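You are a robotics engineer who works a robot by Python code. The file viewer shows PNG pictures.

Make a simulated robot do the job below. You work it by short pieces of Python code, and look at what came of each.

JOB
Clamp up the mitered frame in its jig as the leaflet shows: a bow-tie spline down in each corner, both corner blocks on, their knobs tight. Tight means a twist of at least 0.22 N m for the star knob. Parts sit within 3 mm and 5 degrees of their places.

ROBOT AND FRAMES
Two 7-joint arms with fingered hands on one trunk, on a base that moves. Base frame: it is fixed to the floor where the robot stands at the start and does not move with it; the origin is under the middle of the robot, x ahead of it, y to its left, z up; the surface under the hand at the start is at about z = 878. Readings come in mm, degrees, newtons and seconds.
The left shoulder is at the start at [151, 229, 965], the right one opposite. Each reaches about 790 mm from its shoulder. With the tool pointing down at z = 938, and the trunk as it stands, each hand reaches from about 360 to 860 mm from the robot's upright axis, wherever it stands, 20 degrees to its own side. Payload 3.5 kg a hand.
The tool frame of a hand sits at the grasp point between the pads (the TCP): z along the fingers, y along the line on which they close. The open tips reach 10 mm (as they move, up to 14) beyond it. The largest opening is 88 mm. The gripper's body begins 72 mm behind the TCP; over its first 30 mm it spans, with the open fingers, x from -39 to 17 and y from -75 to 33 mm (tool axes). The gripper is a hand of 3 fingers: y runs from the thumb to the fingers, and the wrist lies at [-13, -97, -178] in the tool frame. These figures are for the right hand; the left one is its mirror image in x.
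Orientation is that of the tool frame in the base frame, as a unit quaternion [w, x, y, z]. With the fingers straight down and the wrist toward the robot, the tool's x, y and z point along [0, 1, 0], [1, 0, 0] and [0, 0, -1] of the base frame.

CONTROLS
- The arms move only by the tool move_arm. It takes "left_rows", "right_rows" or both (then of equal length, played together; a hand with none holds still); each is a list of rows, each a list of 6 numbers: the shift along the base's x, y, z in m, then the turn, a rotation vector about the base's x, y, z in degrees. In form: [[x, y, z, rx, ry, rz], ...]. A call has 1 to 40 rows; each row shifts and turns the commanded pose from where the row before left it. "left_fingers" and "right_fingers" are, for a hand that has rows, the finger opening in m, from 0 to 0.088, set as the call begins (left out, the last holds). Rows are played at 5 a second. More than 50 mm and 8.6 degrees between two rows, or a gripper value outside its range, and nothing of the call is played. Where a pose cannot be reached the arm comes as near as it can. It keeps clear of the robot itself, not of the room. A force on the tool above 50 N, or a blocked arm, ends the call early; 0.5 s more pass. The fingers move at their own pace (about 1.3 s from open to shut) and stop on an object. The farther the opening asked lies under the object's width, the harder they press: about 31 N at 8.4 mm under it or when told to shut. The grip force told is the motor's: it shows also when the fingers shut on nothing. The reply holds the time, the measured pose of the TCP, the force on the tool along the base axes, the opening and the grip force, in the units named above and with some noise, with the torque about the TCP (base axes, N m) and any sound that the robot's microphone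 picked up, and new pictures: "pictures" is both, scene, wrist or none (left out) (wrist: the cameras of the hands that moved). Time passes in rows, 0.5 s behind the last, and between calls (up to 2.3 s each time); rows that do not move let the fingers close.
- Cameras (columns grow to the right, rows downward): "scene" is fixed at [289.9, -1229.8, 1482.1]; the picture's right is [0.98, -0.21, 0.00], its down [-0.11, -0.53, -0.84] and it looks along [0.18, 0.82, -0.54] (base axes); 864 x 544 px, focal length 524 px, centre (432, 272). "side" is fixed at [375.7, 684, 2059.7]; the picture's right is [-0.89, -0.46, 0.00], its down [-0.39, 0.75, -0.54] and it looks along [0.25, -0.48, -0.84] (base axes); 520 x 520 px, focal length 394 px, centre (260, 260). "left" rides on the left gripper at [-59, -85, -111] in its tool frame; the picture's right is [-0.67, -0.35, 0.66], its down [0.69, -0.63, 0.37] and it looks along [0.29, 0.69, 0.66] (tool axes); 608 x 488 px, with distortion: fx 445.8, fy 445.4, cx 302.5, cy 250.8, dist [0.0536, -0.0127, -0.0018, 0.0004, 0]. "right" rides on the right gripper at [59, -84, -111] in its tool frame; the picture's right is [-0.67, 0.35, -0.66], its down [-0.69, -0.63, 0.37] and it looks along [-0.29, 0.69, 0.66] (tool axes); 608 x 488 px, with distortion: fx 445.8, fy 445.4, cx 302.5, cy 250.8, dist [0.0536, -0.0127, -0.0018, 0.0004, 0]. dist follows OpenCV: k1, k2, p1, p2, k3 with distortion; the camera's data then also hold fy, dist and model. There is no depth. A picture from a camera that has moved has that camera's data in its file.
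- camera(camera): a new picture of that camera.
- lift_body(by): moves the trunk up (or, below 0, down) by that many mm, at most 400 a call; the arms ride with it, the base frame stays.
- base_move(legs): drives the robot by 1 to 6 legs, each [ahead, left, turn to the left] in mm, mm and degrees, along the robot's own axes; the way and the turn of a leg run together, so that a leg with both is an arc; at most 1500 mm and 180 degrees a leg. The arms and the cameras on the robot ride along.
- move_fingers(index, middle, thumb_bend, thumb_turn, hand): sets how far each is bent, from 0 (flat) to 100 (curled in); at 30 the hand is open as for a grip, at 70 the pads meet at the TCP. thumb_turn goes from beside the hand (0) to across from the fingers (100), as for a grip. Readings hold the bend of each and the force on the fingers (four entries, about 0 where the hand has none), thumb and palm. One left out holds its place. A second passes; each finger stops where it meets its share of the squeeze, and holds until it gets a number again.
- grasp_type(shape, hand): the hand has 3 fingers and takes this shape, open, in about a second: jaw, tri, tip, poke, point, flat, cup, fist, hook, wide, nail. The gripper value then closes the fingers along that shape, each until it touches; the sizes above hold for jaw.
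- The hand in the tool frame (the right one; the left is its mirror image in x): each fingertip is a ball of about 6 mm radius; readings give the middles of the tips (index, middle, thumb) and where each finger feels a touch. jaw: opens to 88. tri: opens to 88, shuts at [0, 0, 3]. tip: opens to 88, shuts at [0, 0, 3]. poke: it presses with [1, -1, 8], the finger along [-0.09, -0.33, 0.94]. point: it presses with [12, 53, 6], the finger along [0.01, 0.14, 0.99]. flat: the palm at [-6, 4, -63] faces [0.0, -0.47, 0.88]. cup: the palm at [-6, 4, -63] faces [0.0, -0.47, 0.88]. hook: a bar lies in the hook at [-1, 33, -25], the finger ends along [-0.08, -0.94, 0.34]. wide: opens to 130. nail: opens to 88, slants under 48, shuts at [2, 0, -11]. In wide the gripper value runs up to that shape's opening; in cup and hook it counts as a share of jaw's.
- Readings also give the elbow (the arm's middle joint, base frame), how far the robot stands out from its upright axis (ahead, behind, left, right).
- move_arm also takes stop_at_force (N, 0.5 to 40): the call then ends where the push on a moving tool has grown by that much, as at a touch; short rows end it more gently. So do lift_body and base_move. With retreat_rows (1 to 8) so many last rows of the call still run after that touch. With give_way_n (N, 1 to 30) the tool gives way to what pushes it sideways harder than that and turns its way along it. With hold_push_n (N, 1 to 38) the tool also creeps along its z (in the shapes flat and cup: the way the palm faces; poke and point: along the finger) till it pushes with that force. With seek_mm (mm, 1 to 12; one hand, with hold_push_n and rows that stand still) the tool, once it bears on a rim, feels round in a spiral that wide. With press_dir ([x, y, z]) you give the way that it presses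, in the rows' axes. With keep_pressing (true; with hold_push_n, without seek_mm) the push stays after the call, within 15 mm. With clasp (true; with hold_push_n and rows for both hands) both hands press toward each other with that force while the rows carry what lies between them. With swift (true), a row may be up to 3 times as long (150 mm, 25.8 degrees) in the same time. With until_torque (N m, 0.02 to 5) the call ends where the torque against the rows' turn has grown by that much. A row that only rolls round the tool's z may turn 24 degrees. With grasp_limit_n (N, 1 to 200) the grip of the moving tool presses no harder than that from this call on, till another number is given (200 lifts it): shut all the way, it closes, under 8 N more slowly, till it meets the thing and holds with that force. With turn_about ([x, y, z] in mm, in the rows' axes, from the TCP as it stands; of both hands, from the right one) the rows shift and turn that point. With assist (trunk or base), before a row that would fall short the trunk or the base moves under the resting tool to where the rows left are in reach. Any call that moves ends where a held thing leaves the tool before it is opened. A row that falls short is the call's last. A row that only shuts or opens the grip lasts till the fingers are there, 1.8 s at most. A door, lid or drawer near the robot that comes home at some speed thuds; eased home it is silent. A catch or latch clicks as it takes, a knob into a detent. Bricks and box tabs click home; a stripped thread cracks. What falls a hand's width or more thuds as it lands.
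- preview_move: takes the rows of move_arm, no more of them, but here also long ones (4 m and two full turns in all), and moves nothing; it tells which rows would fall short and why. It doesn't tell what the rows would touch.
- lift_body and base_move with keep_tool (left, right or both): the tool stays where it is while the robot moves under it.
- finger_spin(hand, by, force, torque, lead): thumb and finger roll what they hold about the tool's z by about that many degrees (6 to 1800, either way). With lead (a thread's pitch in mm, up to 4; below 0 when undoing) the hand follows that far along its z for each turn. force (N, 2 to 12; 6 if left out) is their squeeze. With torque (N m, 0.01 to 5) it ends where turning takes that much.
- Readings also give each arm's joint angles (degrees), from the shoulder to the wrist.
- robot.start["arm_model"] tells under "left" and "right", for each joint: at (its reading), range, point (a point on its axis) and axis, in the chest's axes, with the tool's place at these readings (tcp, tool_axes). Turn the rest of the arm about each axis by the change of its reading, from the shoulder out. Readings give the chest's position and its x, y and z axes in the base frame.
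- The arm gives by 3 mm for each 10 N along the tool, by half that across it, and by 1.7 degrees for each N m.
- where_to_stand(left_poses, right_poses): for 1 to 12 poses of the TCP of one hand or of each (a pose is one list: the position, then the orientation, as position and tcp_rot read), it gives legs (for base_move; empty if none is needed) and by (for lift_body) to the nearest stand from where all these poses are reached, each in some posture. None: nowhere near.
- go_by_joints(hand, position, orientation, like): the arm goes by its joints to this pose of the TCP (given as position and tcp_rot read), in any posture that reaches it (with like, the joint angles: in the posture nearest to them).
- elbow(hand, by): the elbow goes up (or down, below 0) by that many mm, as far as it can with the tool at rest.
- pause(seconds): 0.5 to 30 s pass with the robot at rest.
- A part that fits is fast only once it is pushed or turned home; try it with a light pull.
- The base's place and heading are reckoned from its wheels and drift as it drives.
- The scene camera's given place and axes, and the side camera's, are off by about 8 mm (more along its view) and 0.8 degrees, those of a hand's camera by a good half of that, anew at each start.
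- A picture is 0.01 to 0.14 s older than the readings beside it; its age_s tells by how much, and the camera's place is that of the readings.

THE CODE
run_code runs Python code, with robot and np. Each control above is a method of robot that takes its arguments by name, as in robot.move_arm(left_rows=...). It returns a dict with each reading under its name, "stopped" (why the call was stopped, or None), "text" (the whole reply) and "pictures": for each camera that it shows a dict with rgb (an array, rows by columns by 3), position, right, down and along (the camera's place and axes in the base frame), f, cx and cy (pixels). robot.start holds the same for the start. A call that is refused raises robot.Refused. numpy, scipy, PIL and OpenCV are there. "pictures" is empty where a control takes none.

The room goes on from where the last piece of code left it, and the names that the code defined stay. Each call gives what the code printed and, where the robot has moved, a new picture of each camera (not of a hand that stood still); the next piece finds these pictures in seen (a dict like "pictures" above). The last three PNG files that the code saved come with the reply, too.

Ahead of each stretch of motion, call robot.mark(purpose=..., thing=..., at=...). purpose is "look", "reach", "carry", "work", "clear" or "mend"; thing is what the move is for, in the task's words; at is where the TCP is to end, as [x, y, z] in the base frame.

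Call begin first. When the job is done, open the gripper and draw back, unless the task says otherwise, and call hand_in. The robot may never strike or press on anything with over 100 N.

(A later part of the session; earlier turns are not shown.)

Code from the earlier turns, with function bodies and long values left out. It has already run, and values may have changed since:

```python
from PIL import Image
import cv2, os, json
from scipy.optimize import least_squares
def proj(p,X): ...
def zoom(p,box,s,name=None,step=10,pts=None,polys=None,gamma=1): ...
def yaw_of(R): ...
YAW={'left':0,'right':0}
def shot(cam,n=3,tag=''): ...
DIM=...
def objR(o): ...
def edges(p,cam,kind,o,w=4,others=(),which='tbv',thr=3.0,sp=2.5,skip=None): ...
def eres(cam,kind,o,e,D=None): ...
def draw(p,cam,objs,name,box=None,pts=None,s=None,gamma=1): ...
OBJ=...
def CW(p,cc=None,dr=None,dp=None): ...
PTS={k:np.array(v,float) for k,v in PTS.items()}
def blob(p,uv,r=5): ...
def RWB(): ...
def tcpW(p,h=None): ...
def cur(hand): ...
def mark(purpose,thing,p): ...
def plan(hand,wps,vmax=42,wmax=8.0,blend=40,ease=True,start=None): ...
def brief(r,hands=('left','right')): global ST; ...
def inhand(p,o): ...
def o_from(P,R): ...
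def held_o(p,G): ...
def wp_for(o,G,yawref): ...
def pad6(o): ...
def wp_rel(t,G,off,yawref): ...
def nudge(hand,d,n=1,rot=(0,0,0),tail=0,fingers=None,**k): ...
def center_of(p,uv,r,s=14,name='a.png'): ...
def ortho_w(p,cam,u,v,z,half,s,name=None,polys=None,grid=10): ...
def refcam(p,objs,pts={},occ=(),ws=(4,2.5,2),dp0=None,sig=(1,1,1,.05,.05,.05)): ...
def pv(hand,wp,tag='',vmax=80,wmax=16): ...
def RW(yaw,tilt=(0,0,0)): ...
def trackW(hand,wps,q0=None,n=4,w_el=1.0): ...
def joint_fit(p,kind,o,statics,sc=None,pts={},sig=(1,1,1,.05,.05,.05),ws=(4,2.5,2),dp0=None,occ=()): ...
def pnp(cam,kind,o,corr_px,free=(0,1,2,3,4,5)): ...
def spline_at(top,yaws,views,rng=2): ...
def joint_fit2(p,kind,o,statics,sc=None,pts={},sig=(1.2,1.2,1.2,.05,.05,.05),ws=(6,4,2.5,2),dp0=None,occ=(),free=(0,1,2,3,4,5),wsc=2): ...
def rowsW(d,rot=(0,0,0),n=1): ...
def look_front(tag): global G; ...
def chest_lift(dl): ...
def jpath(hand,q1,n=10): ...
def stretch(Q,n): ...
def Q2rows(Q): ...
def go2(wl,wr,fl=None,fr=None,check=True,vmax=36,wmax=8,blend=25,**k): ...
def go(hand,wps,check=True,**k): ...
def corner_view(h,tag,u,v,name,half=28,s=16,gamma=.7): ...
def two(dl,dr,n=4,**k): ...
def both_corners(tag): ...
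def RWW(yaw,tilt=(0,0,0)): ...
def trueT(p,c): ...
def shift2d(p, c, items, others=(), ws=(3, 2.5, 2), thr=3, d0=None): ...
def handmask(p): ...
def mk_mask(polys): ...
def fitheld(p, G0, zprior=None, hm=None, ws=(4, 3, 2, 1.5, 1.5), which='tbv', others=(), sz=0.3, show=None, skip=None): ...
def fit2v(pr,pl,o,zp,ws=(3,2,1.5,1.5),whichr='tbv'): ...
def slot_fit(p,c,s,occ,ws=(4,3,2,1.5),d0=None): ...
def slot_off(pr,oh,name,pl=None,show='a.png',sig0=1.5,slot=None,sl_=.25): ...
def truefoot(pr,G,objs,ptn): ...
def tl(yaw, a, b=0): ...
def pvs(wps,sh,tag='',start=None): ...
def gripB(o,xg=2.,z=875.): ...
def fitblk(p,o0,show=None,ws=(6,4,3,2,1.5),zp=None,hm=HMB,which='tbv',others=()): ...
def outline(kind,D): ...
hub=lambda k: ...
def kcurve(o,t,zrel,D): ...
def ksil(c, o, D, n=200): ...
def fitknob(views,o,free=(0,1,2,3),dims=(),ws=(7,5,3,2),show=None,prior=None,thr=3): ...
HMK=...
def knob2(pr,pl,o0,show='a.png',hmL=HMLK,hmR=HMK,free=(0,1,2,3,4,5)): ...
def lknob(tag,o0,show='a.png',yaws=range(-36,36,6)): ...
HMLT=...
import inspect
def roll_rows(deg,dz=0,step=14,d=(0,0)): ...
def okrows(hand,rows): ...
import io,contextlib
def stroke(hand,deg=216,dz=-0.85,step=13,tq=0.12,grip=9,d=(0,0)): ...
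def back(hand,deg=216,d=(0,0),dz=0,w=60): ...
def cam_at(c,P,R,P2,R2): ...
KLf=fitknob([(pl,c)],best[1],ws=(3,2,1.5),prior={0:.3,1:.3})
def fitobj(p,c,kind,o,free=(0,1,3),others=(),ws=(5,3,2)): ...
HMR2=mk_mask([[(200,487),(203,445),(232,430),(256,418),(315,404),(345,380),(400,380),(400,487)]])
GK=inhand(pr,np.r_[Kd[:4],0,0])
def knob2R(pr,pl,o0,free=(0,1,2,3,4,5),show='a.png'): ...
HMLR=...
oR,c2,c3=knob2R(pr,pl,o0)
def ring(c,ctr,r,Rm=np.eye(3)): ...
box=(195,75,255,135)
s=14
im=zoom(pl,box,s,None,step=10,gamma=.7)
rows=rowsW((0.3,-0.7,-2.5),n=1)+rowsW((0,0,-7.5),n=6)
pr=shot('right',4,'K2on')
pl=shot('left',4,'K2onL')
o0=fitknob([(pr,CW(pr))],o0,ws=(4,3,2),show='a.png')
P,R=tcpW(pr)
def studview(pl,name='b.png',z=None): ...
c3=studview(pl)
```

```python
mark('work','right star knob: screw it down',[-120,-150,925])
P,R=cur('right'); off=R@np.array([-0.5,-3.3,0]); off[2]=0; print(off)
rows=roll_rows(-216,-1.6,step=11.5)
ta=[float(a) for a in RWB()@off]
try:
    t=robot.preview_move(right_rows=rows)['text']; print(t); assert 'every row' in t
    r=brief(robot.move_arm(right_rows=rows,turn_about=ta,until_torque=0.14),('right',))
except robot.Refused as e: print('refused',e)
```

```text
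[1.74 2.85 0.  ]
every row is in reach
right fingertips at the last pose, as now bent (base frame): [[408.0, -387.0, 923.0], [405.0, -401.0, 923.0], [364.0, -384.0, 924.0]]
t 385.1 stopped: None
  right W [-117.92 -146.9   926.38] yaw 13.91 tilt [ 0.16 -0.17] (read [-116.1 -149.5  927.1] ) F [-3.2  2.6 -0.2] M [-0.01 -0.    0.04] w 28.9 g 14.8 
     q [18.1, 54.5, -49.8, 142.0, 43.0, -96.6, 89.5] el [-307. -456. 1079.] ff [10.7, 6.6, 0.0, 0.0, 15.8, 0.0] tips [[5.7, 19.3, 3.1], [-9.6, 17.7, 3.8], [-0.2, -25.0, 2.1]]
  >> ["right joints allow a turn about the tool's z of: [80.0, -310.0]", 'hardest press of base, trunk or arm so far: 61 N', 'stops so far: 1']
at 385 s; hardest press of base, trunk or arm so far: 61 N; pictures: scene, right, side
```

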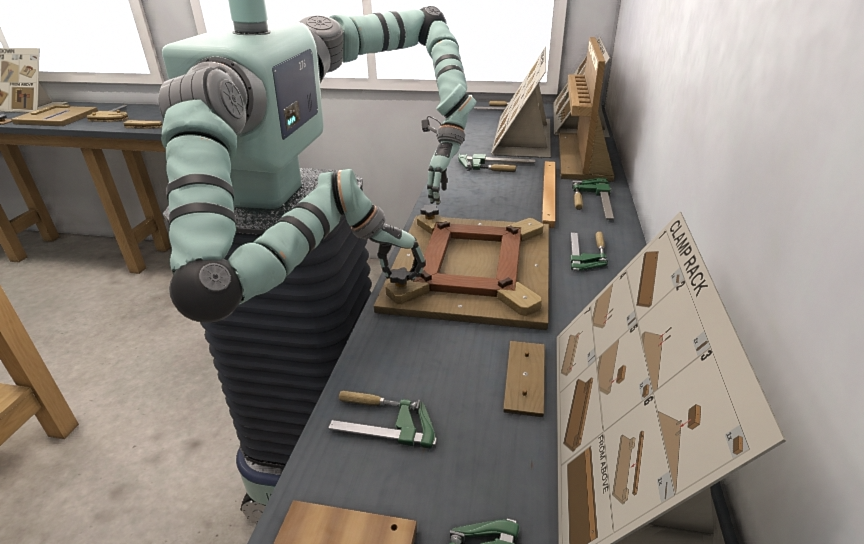

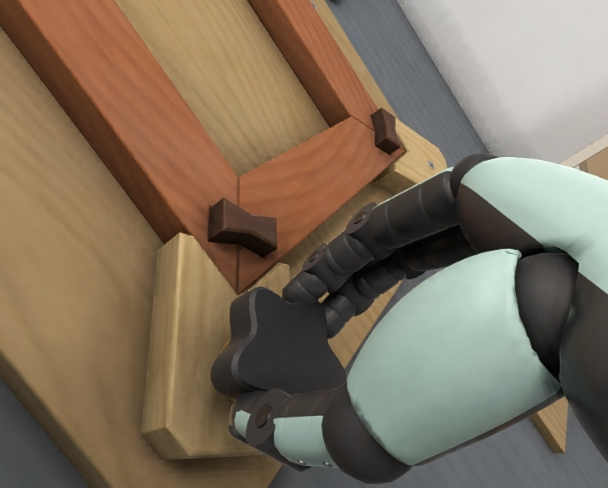

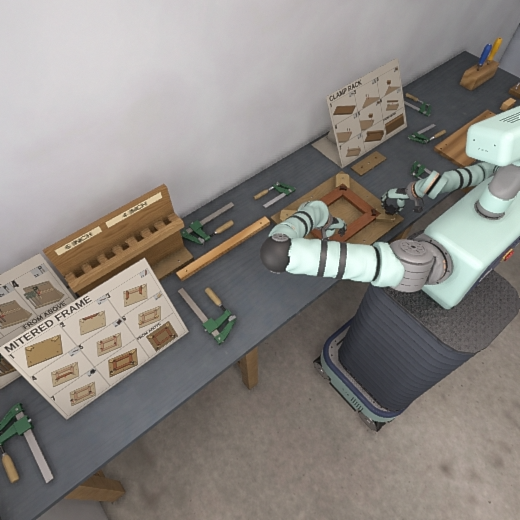

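```python
YAW['right']=14
def rknob(tag,o0,hm,show='a.png',yaws=(-8,0,8),free=(0,1,2,3)):
    p=shot('right',4,tag); p['hm']=hm
    c=refcam(p,['J','RR','RF','CR'],{},occ=[('K',o0),OBJ['Q4']],ws=(7,5,3,2),sig=(1.5,1.5,1.5,.05,.05,.05))
    best=None
    for dy in yaws:
        with contextlib.redirect_stdout(io.StringIO()) as f: o=fitknob([(p,c)],o0+[0,0,0,dy,0,0],free=(2,3),ws=(5,3,2))
        sc=float(f.getvalue().split('inl')[1])
        if best is None or sc>best[0]: best=(sc,o)
    o=fitknob([(p,c)],best[1],free=free,ws=(3,2,1.5),show=show,prior={0:.3,1:.3,**({4:2,5:2} if 4 in free else {})}); Pt,Rt=trueT(p,c); print('  in tool',Rt.T@(o[:3]-Pt),'true tcp',Pt); return o,p,c
oR,p,c=rknob('R1',np.array([-120.05,-149.97,916.5,10.5,0,0]),HMK)
_=fitknob([(p,c)],oR,free=(0,1,2,3,4,5),ws=(3,2,1.5),prior={0:.3,1:.3,4:2,5:2})
pl=shot('left',4,'R1L'); o0=oR; c3=studview(pl)
```

```text
refcam shift [ 0.25 -0.88 -0.51] rot [0.02 0.09 0.13] n [17, 147, 73, 152] {}
knob [-121.35 -149.4   917.31   10.38    0.      0.  ] {} n [109] inl 0.97
  in tool [-0.46 -4.03  8.7 ] true tcp [-117.59 -148.02  926.02]
knob [-121.27 -149.33  917.24   10.72    0.63   -0.51] {} n [108] inl 0.98
refcam shift [-0.39 -0.62 -0.3 ] rot [-0.02  0.03 -0.08] n [45, 45, 86, 79, 168] {'SF': [0.0, 0.1]}
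at 385 s; hardest press of base, trunk or arm so far: 61 N; pictures: a.png, b.png
```

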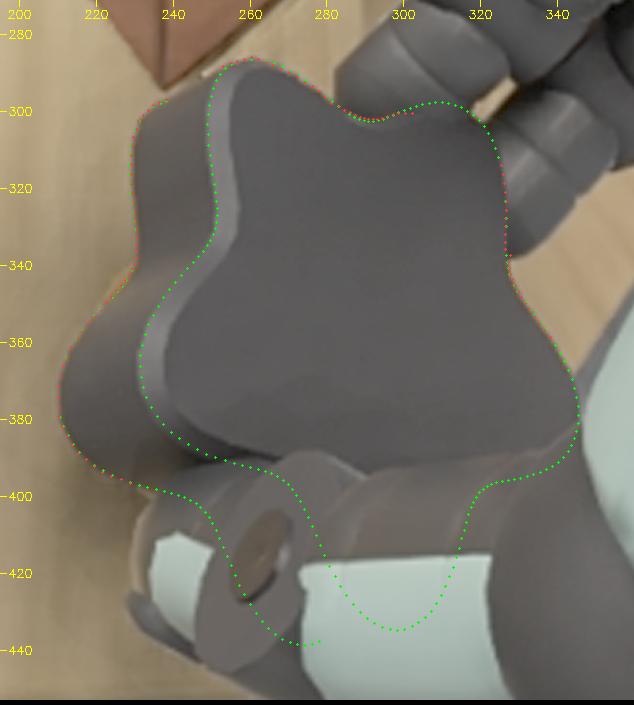

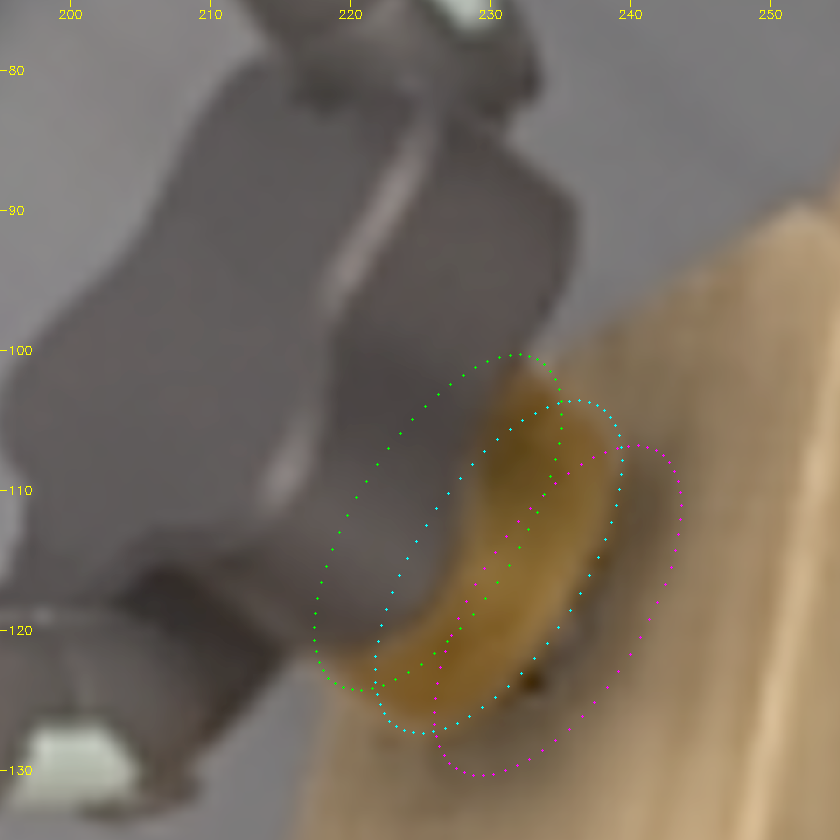

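```python
HR=[(216,round(float(oR[2]),2))]; totR=216
for i in range(3):
    r=back('right',216,d=(-3,-1.3) if i==0 else (0,0),dz=-1.0 if i==0 else 0)
    if r['stopped']: break
    r=stroke('right',dz=-0.75,grip=10)
    if r['stopped']: break
    totR+=216
    oR,p,c=rknob('R%d'%(2+i),oR+[0,0,-.75,0,0,0],HMK); HR.append((totR,round(float(oR[2]),2)))
    Pt,Rt=trueT(p,c); dy=(oR[3]+2.5-yaw_of(Rt)+36)%72-36
    if abs(dy)>9 or np.linalg.norm((oR[:3]-Pt)[:2])>3.5: print('check',dy); break
print(HR,YAW)
pl=shot('left',4,'R4L'); o0=oR; c3=studview(pl)
```

```text
t 390.2 stopped: None
  right W [-119.64 -150.57  926.13] yaw -129.81 tilt [0.16 0.5 ] (read [-119.  -150.8  926.1] ) F [ 1.5 -0.2 -0.9] M [-0.    0.   -0.02] w 60.8 g 0.1 
     q [70.6, 40.5, -87.1, 108.8, 140.1, -131.3, -97.1] el [-112. -338. 1195.] ff [0.1, 0.1, 0.1, 0.0, 0.0, 0.0] tips [[4.7, 36.0, 4.7], [-9.7, 36.3, 3.8], [1.2, -36.9, 3.1]]
  >> ["right joints allow a turn about the tool's z of: [290.0, -90.0]", 'hardest press of base, trunk or arm so far: 61 N', 'stops so far: 1']
t 396.0 stopped: None
  right W [-119.94 -149.2   924.87] yaw 13.93 tilt [-0.1  -0.12] (read [-118.  -150.5  925.4] ) F [-0.6  1.7 -0.3] M [-0.02 -0.03  0.03] w 29.6 g 7.0 
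     q [20.0, 56.1, -52.5, 142.5, 42.5, -96.2, 91.8] el [-300. -457. 1084.] ff [5.6, 3.3, 0.0, 0.1, 6.8, 0.0] tips [[6.5, 22.5, 3.7], [-9.4, 20.1, 3.7], [-0.1, -23.0, 2.7]]
  >> ["right joints allow a turn about the tool's z of: [80.0, -310.0]", 'hardest press of base, trunk or arm so far: 61 N', 'stops so far: 1']
refcam shift [-0.26 -0.21 -0.7 ] rot [0.01 0.05 0.07] n [17, 146, 79, 140] {}
knob [-121.65 -149.43  917.01   12.65    0.      0.  ] {} n [106] inl 0.99
  in tool [ 0.5  -1.44  7.24] true tcp [-120.15 -149.55  924.26]
t 400.6 stopped: None
  right W [-120.1  -148.53  922.71] yaw -129.98 tilt [0.21 0.44] (read [-118.7 -150.1  924.1] ) F [ 0.9 -0.5  0.3] M [-0.01  0.03  0.02] w 61.7 g 0.0 
     q [71.4, 40.4, -88.2, 108.4, 139.2, -129.3, -98.5] el [-114. -334. 1200.] ff [0.1, 0.1, 0.0, 0.0, 0.1, 0.1] tips [[4.9, 36.5, 3.0], [-10.0, 35.9, 4.1], [-0.2, -36.5, 2.8]]
  >> ["right joints allow a turn about the tool's z of: [290.0, -90.0]", 'hardest press of base, trunk or arm so far: 61 N', 'stops so far: 1']
t 406.5 stopped: None
  right W [-119.33 -149.87  922.99] yaw 14.14 tilt [-0.53 -0.21] (read [-118.5 -150.   924.8] ) F [0.4 2.7 1.1] M [0.03 0.   0.04] w 30.4 g 8.9 
     q [21.5, 57.0, -54.6, 142.2, 41.8, -95.4, 93.0] el [-297. -459. 1095.] ff [6.8, 4.2, 0.0, 0.0, 7.4, 0.0] tips [[6.5, 21.8, 2.4], [-9.7, 20.0, 2.7], [0.8, -23.3, 1.6]]
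  >> ["right joints allow a turn about the tool's z of: [80.0, -310.0]", 'hardest press of base, trunk or arm so far: 61 N', 'stops so far: 1']
refcam shift [-0.85  0.49 -0.72] rot [-0.01  0.1   0.18] n [16, 146, 70, 145] {}
knob [-121.66 -149.43  916.05   13.04    0.      0.  ] {} n [103] inl 0.99
  in tool [ 0.65 -1.47  6.37] true tcp [-120.11 -149.65  922.43]
t 411.2 stopped: None
  right W [-120.52 -151.19  923.11] yaw -129.75 tilt [0.26 0.23] (read [-119.6 -151.   923.4] ) F [-0.4 -0.3 -0.1] M [ 0.07  0.01 -0.03] w 61.0 g 0.1 
     q [72.9, 40.7, -90.1, 108.9, 138.0, -126.5, -100.4] el [-112. -332. 1203.] ff [0.0, 0.0, 0.1, 0.1, 0.1, 0.0] tips [[5.6, 36.5, 4.0], [-8.6, 35.9, 3.0], [-0.5, -36.7, 2.7]]
  >> ["right joints allow a turn about the tool's z of: [290.0, -90.0]", 'hardest press of base, trunk or arm so far: 61 N', 'stops so far: 1']
t 417.1 stopped: None
  right W [-119.   -150.75  922.3 ] yaw 14.18 tilt [-0.1   0.09] (read [-119.8 -150.6  922.6] ) F [ 0.5  3.1 -0.4] M [ 0.05 -0.02  0.02] w 31.0 g 9.9 
     q [23.4, 58.3, -56.7, 142.1, 41.7, -94.0, 94.4] el [-290. -462. 1102.] ff [8.3, 4.7, 0.1, 0.0, 10.2, 0.0] tips [[6.2, 21.8, 2.9], [-8.6, 19.4, 2.7], [0.6, -22.4, 2.0]]
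  >> ["right joints allow a turn about the tool's z of: [80.0, -310.0]", 'hardest press of base, trunk or arm so far: 61 N', 'stops so far: 1']
refcam shift [-1.09  1.34 -0.95] rot [0.01 0.07 0.12] n [16, 146, 79, 146] {}
knob [-121.63 -149.47  915.32   12.75    0.      0.  ] {} n [101] inl 0.99
  in tool [ 0.55 -1.51  6.16] true tcp [-120.03 -149.63  921.48]
[(216, 917.31), (432, 917.01), (648, 916.05), (864, 915.32)] {'left': -97, 'right': 14}
refcam shift [-0.45 -0.69 -0.17] rot [-0.03  0.05 -0.06] n [45, 46, 84, 79, 168] {'SF': [0.0, 0.2]}
at 417 s; hardest press of base, trunk or arm so far: 61 N; pictures: scene, right, side, a.png, b.png
```

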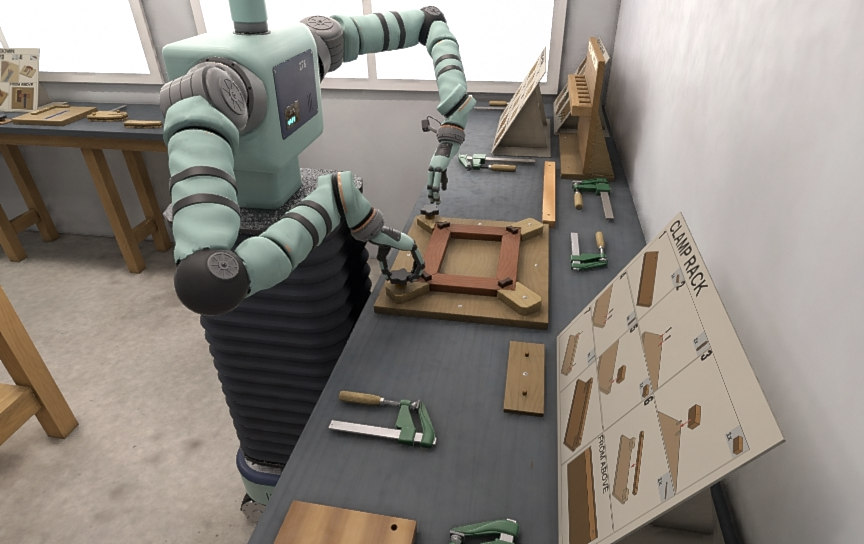

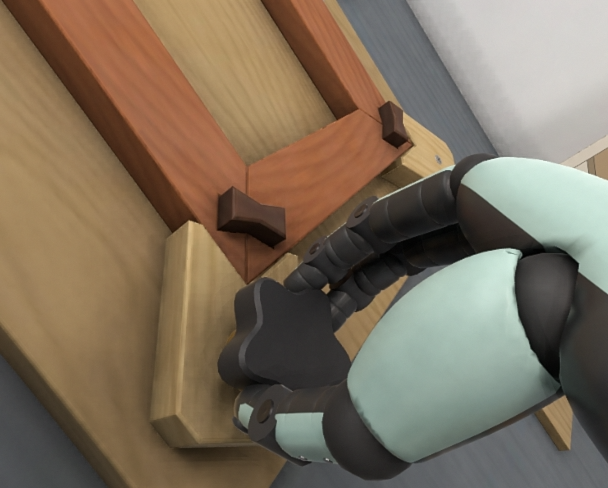

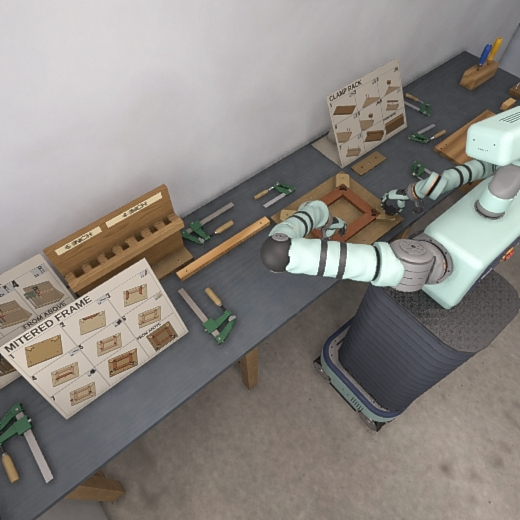

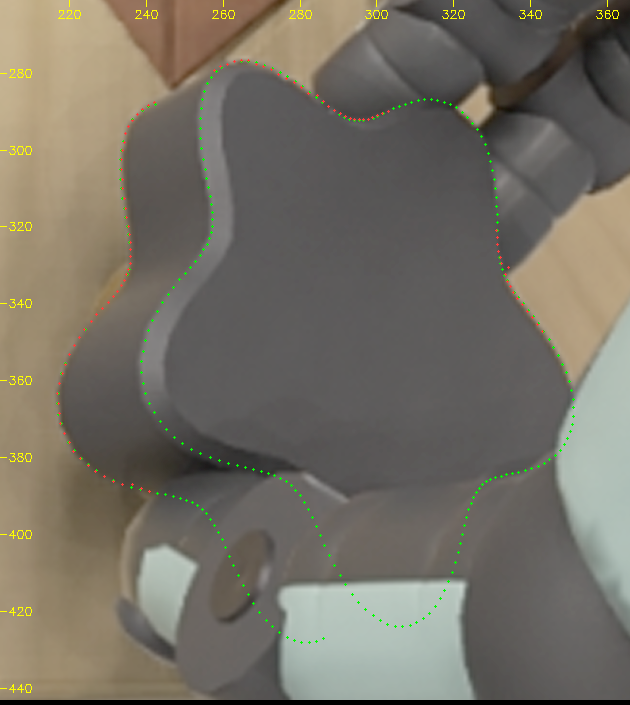

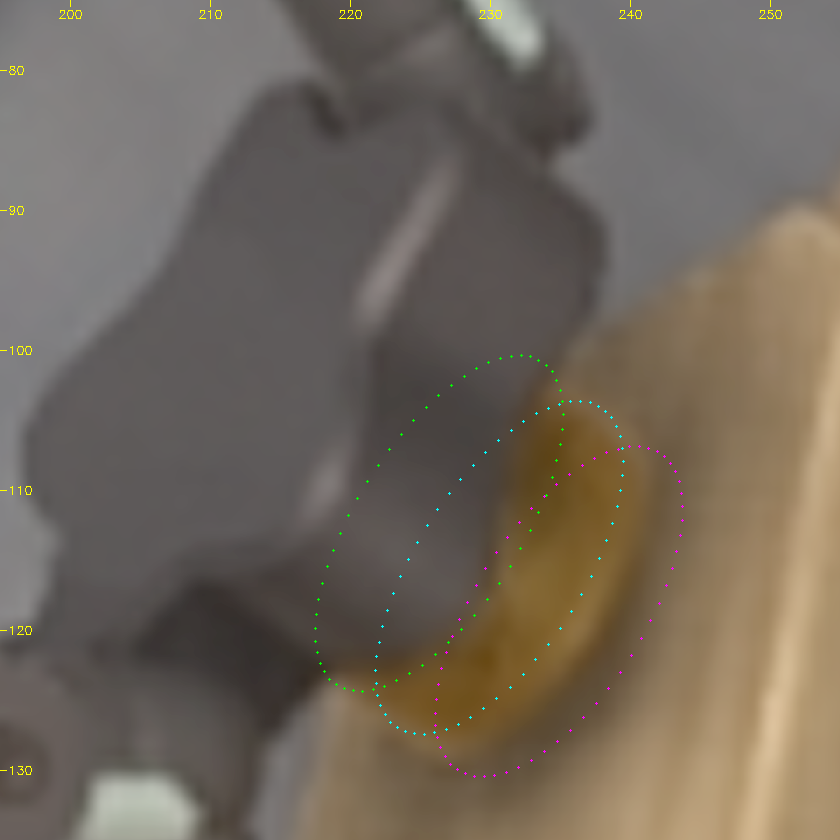

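```python
for i in range(5):
    r=back('right',216)
    if r['stopped']: break
    r=stroke('right',dz=-0.65,grip=10,step=13 if i<2 else 11)
    if r['stopped']: break
    totR+=216
    if np.array(r['right_torque'])[2]>0.1: print('torque'); break
    oR,p,c=rknob('R%d'%(5+i),oR+[0,0,-.75,0,0,0],HMK); HR.append((totR,round(float(oR[2]),2)))
    Pt,Rt=trueT(p,c); dy=(oR[3]+2.5-yaw_of(Rt)+36)%72-36
    if abs(dy)>9 or np.linalg.norm((oR[:3]-Pt)[:2])>3.5: print('check',dy); break
print(HR,YAW)
pl=shot('left',4,'R8L'); o0=oR; c3=studview(pl)
```

```text
t 421.8 stopped: None
  right W [-121.49 -149.67  921.94] yaw -129.73 tilt [0.41 0.17] (read [-120.  -151.3  922.1] ) F [ 0.   0.4 -0.1] M [ 0.01 -0.02 -0.01] w 60.5 g 0.0 
     q [73.8, 40.6, -91.4, 109.0, 137.3, -124.5, -101.4] el [-110. -335. 1210.] ff [0.1, 0.0, 0.1, 0.0, 0.0, 0.0] tips [[5.7, 35.9, 3.9], [-9.6, 36.2, 2.8], [-0.7, -37.1, 3.5]]
  >> ["right joints allow a turn about the tool's z of: [290.0, -100.0]", 'hardest press of base, trunk or arm so far: 61 N', 'stops so far: 1']
t 427.3 stopped: None
  right W [-119.06 -150.5   921.62] yaw 14.08 tilt [-0.43 -0.2 ] (read [-118.4 -151.1  923. ] ) F [-0.2  1.5  0.4] M [ 0.01 -0.02  0.05] w 29.9 g 9.5 
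     q [25.3, 59.1, -59.1, 142.1, 41.0, -93.9, 96.4] el [-285. -466. 1105.] ff [7.4, 4.5, 0.1, 0.0, 10.6, 0.0] tips [[6.2, 22.4, 3.9], [-9.4, 18.0, 4.2], [0.8, -22.3, 2.0]]
  >> ["right joints allow a turn about the tool's z of: [80.0, -310.0]", 'hardest press of base, trunk or arm so far: 61 N', 'stops so far: 1']
refcam shift [-0.99  0.36 -1.15] rot [-0.01  0.09  0.31] n [16, 145, 75, 149] {}
knob [-121.53 -149.43  914.35   11.65    0.      0.  ] {} n [101] inl 0.99
  in tool [ 1.54 -1.14  6.24] true tcp [-120.09 -150.61  920.61]
t 431.9 stopped: None
  right W [-119.52 -149.6   921.89] yaw -129.94 tilt [0.22 0.49] (read [-118.3 -150.9  923.4] ) F [ 0.2  0.3 -0.5] M [-0.01  0.01  0.01] w 59.6 g 0.1 
     q [75.7, 40.4, -93.6, 108.3, 137.0, -121.6, -103.8] el [-109. -332. 1216.] ff [0.1, 0.0, 0.0, 0.0, 0.0, 0.1] tips [[4.4, 35.9, 3.8], [-10.2, 36.5, 4.0], [-0.6, -36.1, 1.5]]
  >> ["right joints allow a turn about the tool's z of: [150.0, -100.0]", 'hardest press of base, trunk or arm so far: 61 N', 'stops so far: 1']
t 437.5 stopped: None
  right W [-120.06 -148.84  921.7 ] yaw 14.03 tilt [-0.14 -0.24] (read [-120.2 -150.5  921.6] ) F [-0.4  1.1 -0.4] M [ 0.04 -0.01  0.04] w 31.4 g 6.9 
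     q [28.7, 60.9, -62.8, 142.5, 40.3, -92.5, 99.3] el [-276. -466. 1115.] ff [5.4, 3.1, 0.1, 0.0, 6.0, 0.0] tips [[5.7, 22.5, 3.2], [-9.7, 19.7, 3.6], [1.0, -23.2, 2.3]]
  >> ["right joints allow a turn about the tool's z of: [80.0, -320.0]", 'hardest press of base, trunk or arm so far: 61 N', 'stops so far: 1']
refcam shift [-0.56 -0.52 -1.04] rot [0.01 0.02 0.08] n [16, 147, 75, 143] {}
knob [-121.85 -149.38  914.22   11.63    0.      0.  ] {} n [103] inl 0.97
  in tool [ 0.43 -1.18  6.48] true tcp [-120.63 -149.49  920.71]
t 442.2 stopped: None
  right W [-120.79 -149.56  920.17] yaw -129.79 tilt [0.44 0.25] (read [-119.5 -150.8  921. ] ) F [ 0.4 -0.8 -0.3] M [-0.01  0.02  0.01] w 59.6 g 0.1 
     q [77.6, 40.0, -96.5, 108.2, 135.4, -117.6, -106.3] el [-104. -327. 1227.] ff [0.0, 0.0, 0.1, 0.0, 0.0, 0.1] tips [[5.2, 35.9, 4.2], [-8.9, 36.3, 3.0], [0.3, -36.6, 2.0]]
  >> ["right joints allow a turn about the tool's z of: [140.0, -100.0]", 'hardest press of base, trunk or arm so far: 61 N', 'stops so far: 1']
t 448.5 stopped: None
  right W [-119.77 -150.15  919.41] yaw 13.96 tilt [-0.24  0.08] (read [-119.8 -149.6  919.8] ) F [-0.6  1.7  0.5] M [ 0.01 -0.02  0.06] w 30.3 g 9.6 
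     q [30.7, 61.4, -65.1, 142.1, 40.3, -92.0, 100.6] el [-267. -465. 1124.] ff [7.9, 4.9, 0.0, 0.0, 10.7, 0.1] tips [[4.5, 21.6, 2.5], [-9.0, 20.7, 2.5], [1.1, -23.2, 1.8]]
  >> ["right joints allow a turn about the tool's z of: [80.0, -60.0]", 'hardest press of base, trunk or arm so far: 61 N', 'stops so far: 1']
refcam shift [-0.48  0.57  0.15] rot [-0.02  0.07  0.17] n [17, 145, 73, 140] {}
knob [-121.9  -149.42  913.6    10.75    0.      0.  ] {} n [103] inl 0.97
  in tool [ 0.81 -1.51  6.06] true tcp [-120.24 -149.82  919.67]
t 453.0 stopped: None
  right W [-118.28 -148.56  919.14] yaw -130.21 tilt [0.31 0.65] (read [-118.2 -148.9  920.2] ) F [0.1 0.3 0.2] M [ 0.02 -0.    0.01] w 60.1 g 0.1 
     q [80.3, 39.6, -99.3, 107.8, 135.8, -114.0, -108.6] el [-102. -321. 1236.] ff [0.0, 0.0, 0.0, 0.1, 0.1, 0.0] tips [[4.8, 36.2, 3.4], [-10.3, 36.4, 2.7], [0.3, -36.7, 3.6]]
  >> ["right joints allow a turn about the tool's z of: [140.0, -100.0]", 'hardest press of base, trunk or arm so far: 61 N', 'stops so far: 1']
t 459.6 stopped: None
  right W [-120.5  -150.44  920.08] yaw 13.85 tilt [-0.38  0.1 ] (read [-119.9 -152.6  920.4] ) F [-1.7  0.8 -0.4] M [ 0.03 -0.03  0.05] w 31.0 g 7.0 
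     q [33.7, 62.4, -68.2, 142.5, 40.3, -91.9, 103.2] el [-260. -467. 1131.] ff [4.9, 3.2, 0.0, 0.1, 7.2, 0.1] tips [[6.2, 22.4, 3.4], [-9.6, 19.9, 3.5], [0.2, -22.1, 2.1]]
  >> ["right joints allow a turn about the tool's z of: [80.0, -60.0]", 'hardest press of base, trunk or arm so far: 61 N', 'stops so far: 1']
refcam shift [-0.18  0.53 -1.74] rot [0.01 0.05 0.13] n [15, 147, 70, 140] {}
knob [-121.72 -149.26  912.42   12.55    0.      0.  ] {} n [102] inl 0.94
  in tool [ 1.14 -0.8   6.  ] true tcp [-120.67 -150.14  918.43]
t 464.4 stopped: None
  right W [-120.36 -150.26  920.01] yaw -129.81 tilt [0.25 0.11] (read [-119.7 -152.1  920.7] ) F [ 0.2 -0.8  0.6] M [-0.   -0.04  0.02] w 60.5 g 0.0 
     q [82.1, 39.0, -101.9, 108.0, 134.8, -110.8, -110.4] el [ -99. -315. 1245.] ff [0.0, 0.0, 0.0, 0.0, 0.0, 0.0] tips [[5.7, 36.0, 3.1], [-8.5, 35.8, 4.3], [0.2, -36.6, 3.1]]
  >> ["right joints allow a turn about the tool's z of: [140.0, -100.0]", 'hardest press of base, trunk or arm so far: 61 N', 'stops so far: 1']
t 469.2 stopped: stopped in row 14 (right hand): the torque grew by the amount asked; the commanded pose is now the measured one
  right W [-120.26 -149.38  918.67] yaw 110.68 tilt [ 0.21 -0.45] (read [-120.1 -151.9  919.8] ) F [-1.2  0.2  0. ] M [-0.    0.01  0.13] w 29.8 g 9.6 
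     q [71.4, 68.8, -99.1, 118.2, 124.4, -41.5, -60.0] el [-184. -449. 1257.] ff [8.8, 5.6, 0.0, 0.0, 9.8, 0.1] tips [[4.6, 22.2, 3.9], [-8.5, 19.9, 4.3], [-1.0, -21.7, 2.4]]
  >> ["right joints allow a turn about the tool's z of: [20.0, -220.0]", 'hardest press of base, trunk or arm so far: 61 N', 'stops so far: 1', 'stopped in row 14 (right hand): the torque grew by the amount asked; the commanded pose is now the measured one']
[(216, 917.31), (432, 917.01), (648, 916.05), (864, 915.32), (1080, 914.35), (1296, 914.22), (1512, 913.6), (1728, 912.42)] {'left': -97, 'right': np.float64(110.68378747124973)}
refcam shift [-0.29 -0.7  -0.15] rot [-0.03  0.06 -0.07] n [45, 46, 87, 69, 169] {'SF': [0.1, 0.1]}
at 469 s; hardest press of base, trunk or arm so far: 61 N; pictures: scene, right, side, a.png, b.png
```

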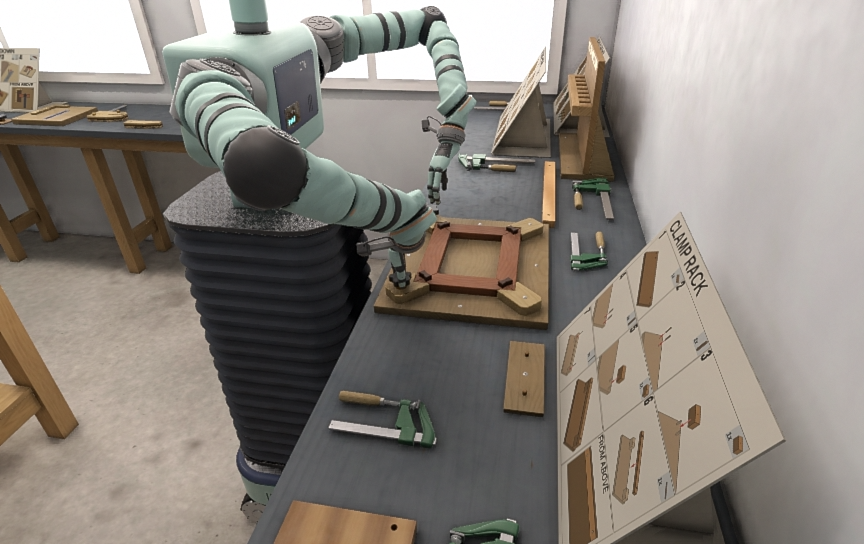

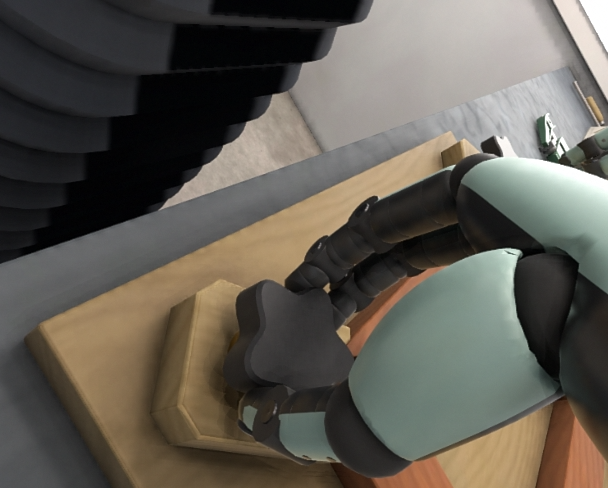

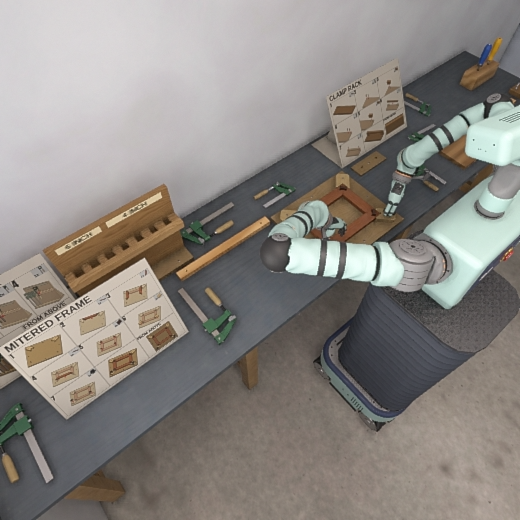

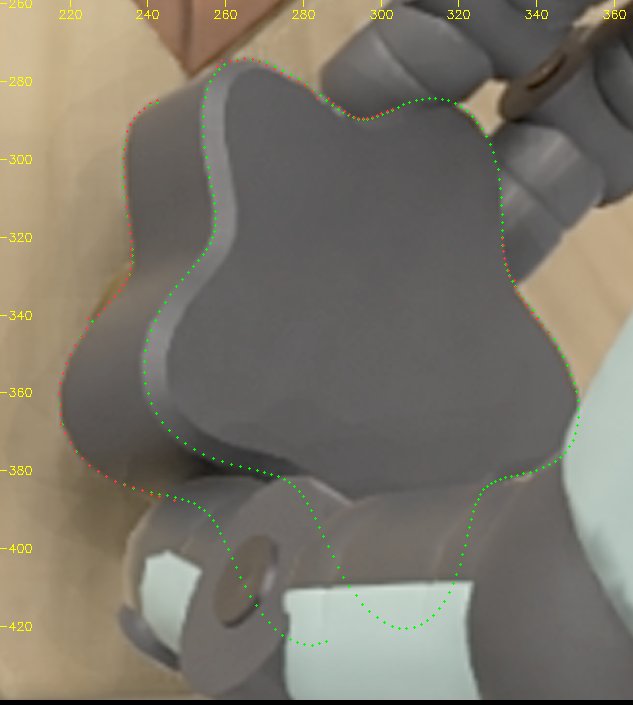

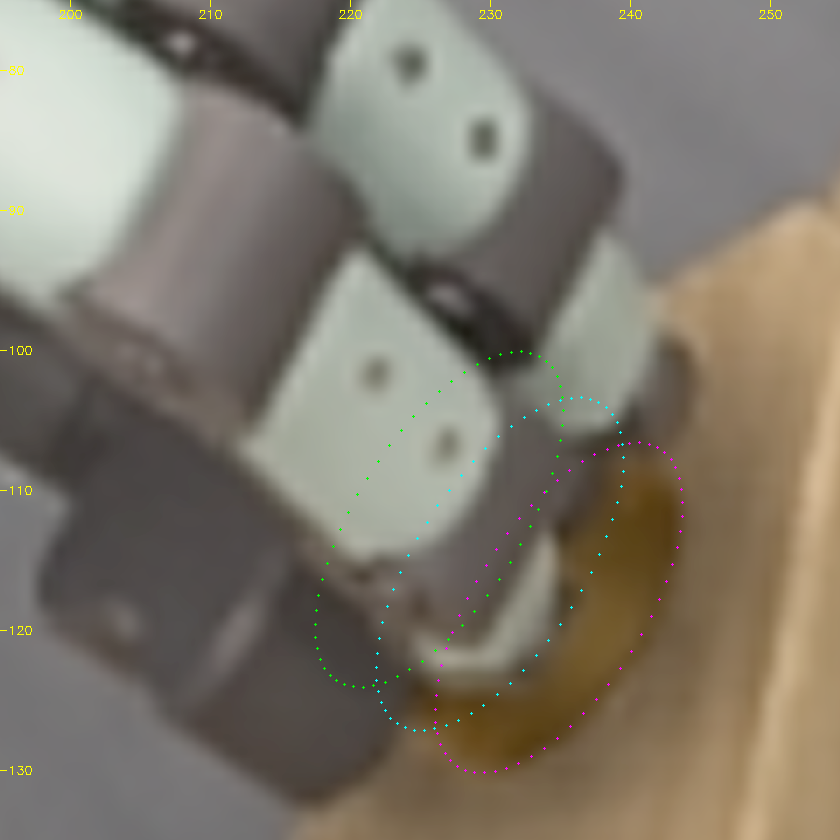

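```python
mark('work','right star knob: tighten',[-120,-150,919])
rows=[[0.]*6]+rowsW((0,0,0),(0,0,-45),15)+[[0.]*6]*2; okrows('right',rows)
r=brief(robot.move_arm(right_rows=rows,right_fingers=0.,grasp_limit_n=20,until_torque=0.31),('right',))
```

```text
t 475.9 stopped: stopped in row 16 (right hand): the torque grew by the amount asked; the commanded pose is now the measured one
  right W [-120.25 -150.56  919.16] yaw 69.09 tilt [-0.14 -0.23] (read [-121.4 -149.3  919. ] ) F [-0.2  1.3  0.9] M [ 0.02 -0.    0.36] w 27.6 g 19.8 
     q [62.3, 75.6, -94.6, 132.2, 56.7, -30.3, 25.5] el [-226. -481. 1243.] ff [16.7, 8.4, 0.0, 0.0, 20.0, 0.0] tips [[6.6, 21.8, 3.7], [-9.6, 20.1, 4.5], [-1.0, -21.7, 2.4]]
  >> ["right joints allow a turn about the tool's z of: [100.0, -10.0]", 'hardest press of base, trunk or arm so far: 61 N', 'stops so far: 1', 'stopped in row 16 (right hand): the torque grew by the amount asked; the commanded pose is now the measured one']
at 476 s; hardest press of base, trunk or arm so far: 61 N; pictures: scene, right, side
```

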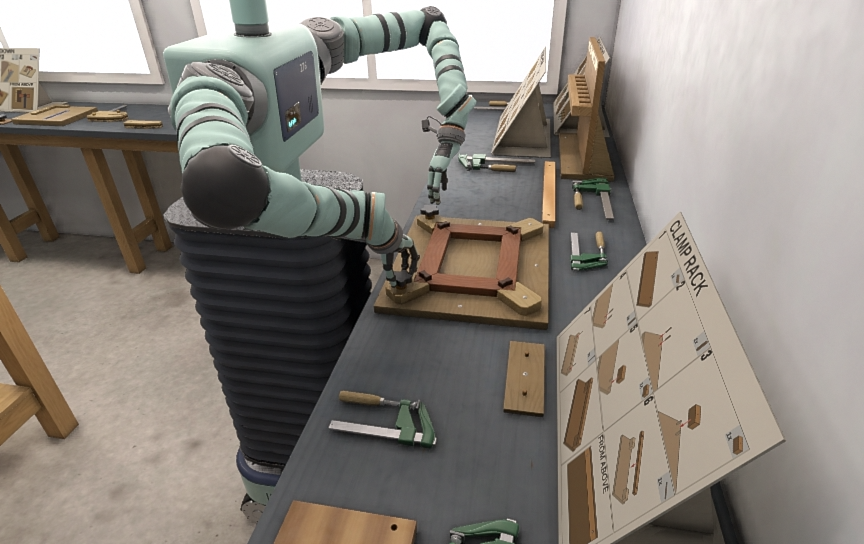

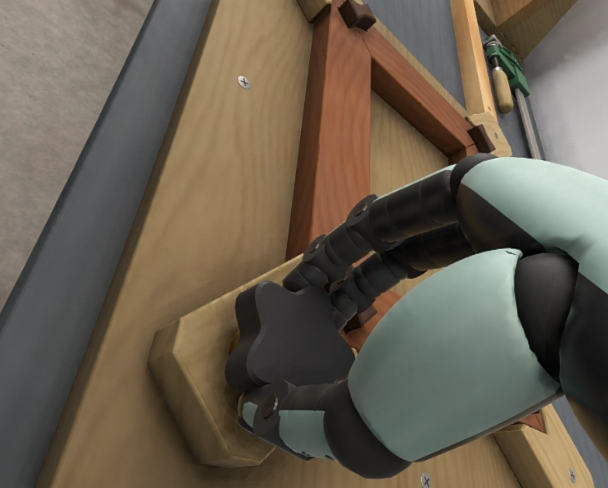

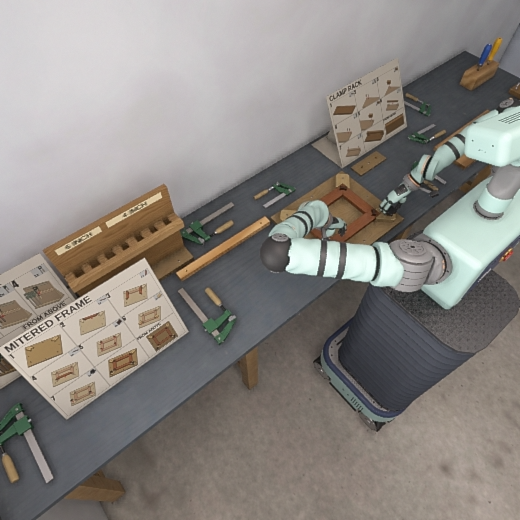

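```python
YAW['right']=69.1; YAW['left']=-97.5
wr=[(np.array([-120,-151,965.]),69),(np.array([-70,-290,1020.]),75)]
wl=[(np.array([-70,290,1020.]),-85)]
_,Ql=plan('left',wl,30,8,25); _,Qr=plan('right',wr,30,8,25); n=max(len(Ql),len(Qr))-1
a=dict(left_rows=[[0.]*6]+Q2rows(stretch(Ql,n)),right_rows=[[0.]*6]+Q2rows(stretch(Qr,n)))
t=robot.preview_move(**a)['text']; print(n,t); print(np.round(Qr[:5,:4]))
assert 'every row' in t
mark('clear','right star knob',wr[-1][0])
r=brief(robot.move_arm(**a,right_fingers=0.066)); YAW['right']=75; YAW['left']=-85
```

```text
9 every row is in reach
left fingertips at the last pose, as now bent (base frame): [[594.0, -34.0, 1015.0], [607.0, -39.0, 1016.0], [622.0, 35.0, 1016.0]]
right fingertips at the last pose, as now bent (base frame): [[391.0, -513.0, 1016.0], [402.0, -525.0, 1015.0], [369.0, -552.0, 1017.0]]
[[-120. -151.  919.   69.]
 [-120. -151.  929.   69.]
 [-120. -152.  952.   69.]
 [-114. -169.  972.   70.]
 [-105. -194.  982.   71.]]
t 479.4 stopped: None
  left W [ -71.47  290.76 1020.81] yaw -85.31 tilt [-0.03  0.05] (read [ -72.   291.3 1020.8] ) F [-0.3 -0.3 -0.3] M [-0.02  0.02 -0.02] w 64.0 g 0.0 
     q [72.2, 92.7, -87.7, 117.1, 143.2, -52.4, -55.4] el [-292.  530. 1316.] ff [0.0, 0.0, 0.0, 0.0, 0.0, 0.0] tips [[-5.6, 35.6, 3.9], [8.7, 36.3, 2.9], [-0.1, -37.8, 3.5]]
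  right W [ -71.15 -289.05 1018.66] yaw 74.36 tilt [ 0.24 -0.17] (read [ -70.4 -289.4 1019.2] ) F [-0.3  0.1 -0.4] M [-0.03  0.01  0.01] w 65.1 g 0.0 
     q [74.8, 98.9, -93.7, 119.4, 141.0, -44.2, -52.9] el [-311. -508. 1332.] ff [0.1, 0.0, 0.0, 0.0, 0.0, 0.0] tips [[4.4, 38.4, 3.0], [-8.9, 38.1, 4.0], [0.1, -39.1, 2.3]]
  >> ["left joints allow a turn about the tool's z of: [220.0, -30.0]", "right joints allow a turn about the tool's z of: [20.0, -230.0]", 'hardest press of base, trunk or arm so far: 61 N', 'stops so far: 1']
at 479 s; hardest press of base, trunk or arm so far: 61 N; pictures: scene, right, left, side
```

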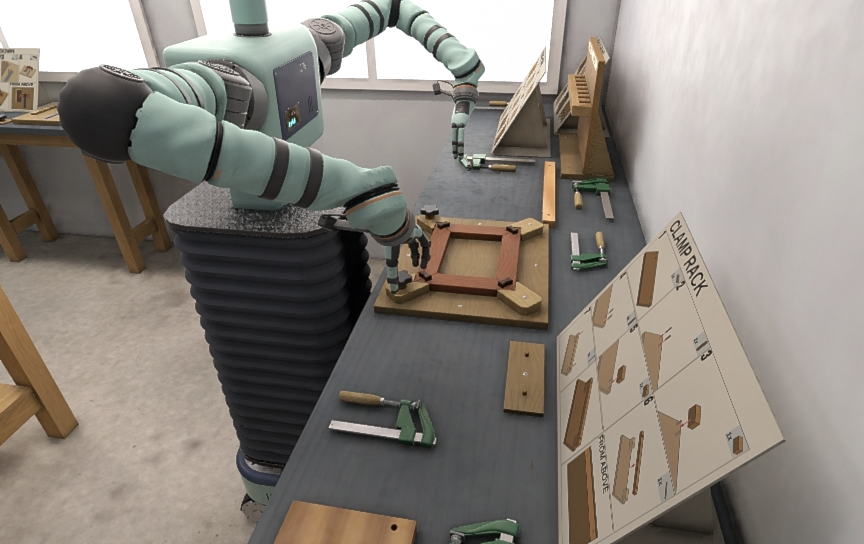

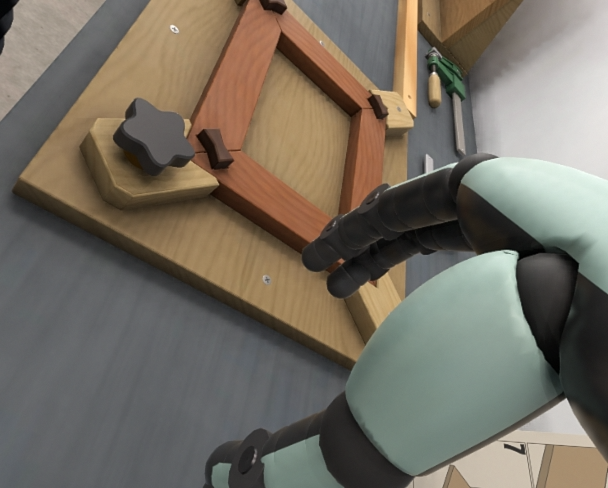

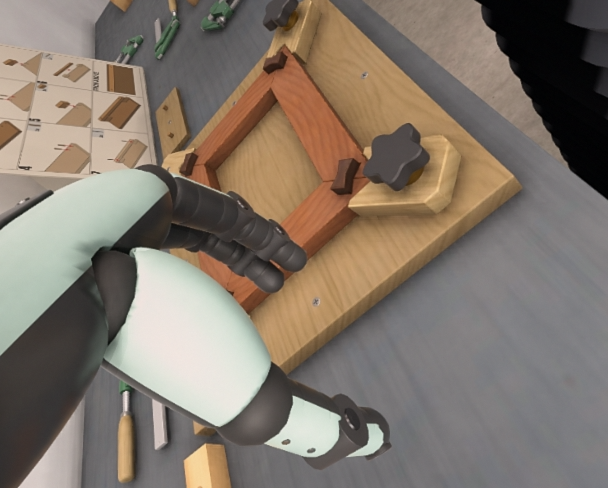

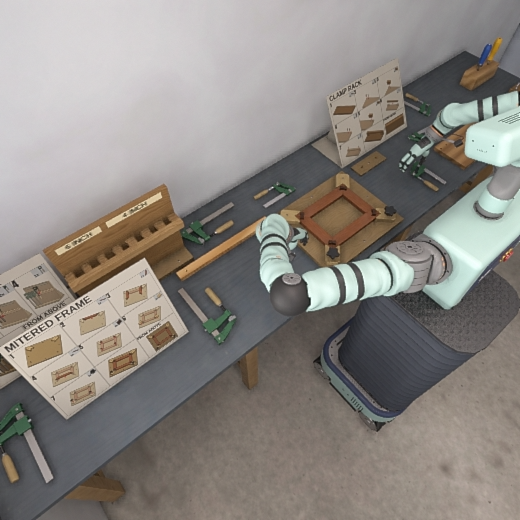

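```python
pr=shot('right',5,'finalR'); pl=shot('left',5,'finalL')
KRf=np.array([-120.05,-149.97,910.3,66,0,0.])
names=['RB','RL','RR','RF','Q1','Q2','Q3','Q4','CL','CR','FL','FR']
occ=[('K',KRf),('K',KLf)]+[OBJ[n] for n in('Q1','Q2','Q3','Q4')]
cr=refcam(pr,['J','FL'],{n:blob(pr,proj(CW(pr),PTS[n]),6) for n in('SF','SR')},occ=occ+[OBJ[n] for n in('CR','RF','RR','RL','RB')],ws=(6,4,3,2),sig=(1.5,1.5,1.5,.1,.1,.1))
cl=refcam(pl,['J','FR'],{n:blob(pl,proj(CW(pl),PTS[n]),6) for n in('SF','SL')},occ=occ+[OBJ[n] for n in('CL','CR','RF','RR','RL','RB')],ws=(6,4,3,2),sig=(1.5,1.5,1.5,.1,.1,.1))
def fit_2(n,free=(0,1,3)):
    kind,o=OBJ[n]; o=np.array(o,float).copy(); free=list(free); oth=[OBJ[m] for m in names if m!=n]+occ[:2]
    for w in (4,3,2):
        es=[(c,edges(p,c,kind,o,w=w,others=oth,thr=4,which='tv')) for p,c in((pr,cr),(pl,cl))]; es=[(c,e) for c,e in es if len(e)]
        def f(x):
            oo=o.copy(); oo[free]=x; return np.concatenate([eres(c,kind,oo,e) for c,e in es]+[(x-OBJ[n][1][free])*.15])
        sl=least_squares(f,o[free],loss='cauchy',f_scale=.7); o[free]=sl.x
    print(n,np.round(o,1),'was',np.round(OBJ[n][1],1),[len(e) for c,e in es])
for n in names[:10]:
    try: fit_2(n,(0,1,2,3) if n[0] in'QC' else (0,1,3))
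    except Exception as e: print(n,e)
pr['hm']=HMR2&False; pl['hm']=HMR2&False
_=fitknob([(pr,cr)],KRf,free=(2,3),ws=(5,3,2)); _=fitknob([(pl,cl)],KLf,free=(2,3),ws=(5,3,2))
draw(pr,cr,[OBJ[n] for n in names],'a.png',box=(60,0,440,300),s=4,gamma=.8)
draw(pl,cl,[OBJ[n] for n in names],'b.png',box=(140,0,520,320),s=4,gamma=.8)
s0=robot.start['pictures']['side']['rgb']; s1=shot('side',3,'finalside')['rgb']
Image.fromarray(np.hstack([s0[:440],s1[:440]])).resize((1976,836),Image.BICUBIC).save('c.png')
```

```text
refcam shift [1.19 0.18 0.48] rot [ 0.02 -0.    0.05] n [83, 37] {'SF': [-0.1, -0.1], 'SR': [-0.1, 0.1]}
refcam shift [-0.18  0.81 -0.89] rot [ 0.02 -0.06  0.  ] n [87, 18] {'SF': [0.1, 0.3], 'SL': [-0.1, -0.1]}
RB [ 80.9   0.5 878.    0. ] was [ 80.5   0.  878.    0. ] [63, 23]
RL [  1.  110.  878.   90.3] was [  0.7 110.3 878.   90. ] [82, 70]
RR [   1.1 -109.6  878.   -90.4] was [   0.7 -109.7  878.   -90. ] [72, 80]
RF [-79.9   0.3 878.  180. ] was [-79.2   0.3 878.  180. ] [95, 103]
Q1 [  79.9 -108.7  879.1  -45.4] was [  80.7 -109.4  878.   -45. ] [16]
Q2 [ 80.8 110.4 878.5  46.1] was [ 80.8 110.6 878.   45. ] [19]
Q3 [-80.  110.6 879.6 -46.1] was [-78.9 110.1 878.  -45. ] [8, 37]
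Q4 [ -79.6 -109.6  878.6   46.3] was [ -78.6 -109.8  878.    45. ] [41, 20]
CL [-120.4  149.2  879.5  -45.2] was [-120.4  148.9  879.2  -45.3] [93]
CR [-119.2 -149.9  879.4   45.5] was [-120.2 -150.   879.2   45.3] [109, 50]
knob [-120.05 -149.97  911.49   74.23    0.      0.  ] {} n [197] inl 0.97
knob [-119.65  150.25  906.47   22.21    0.      0.  ] {} n [152] inl 0.41
at 479 s; hardest press of base, trunk or arm so far: 61 N; pictures: a.png, b.png, c.png
```

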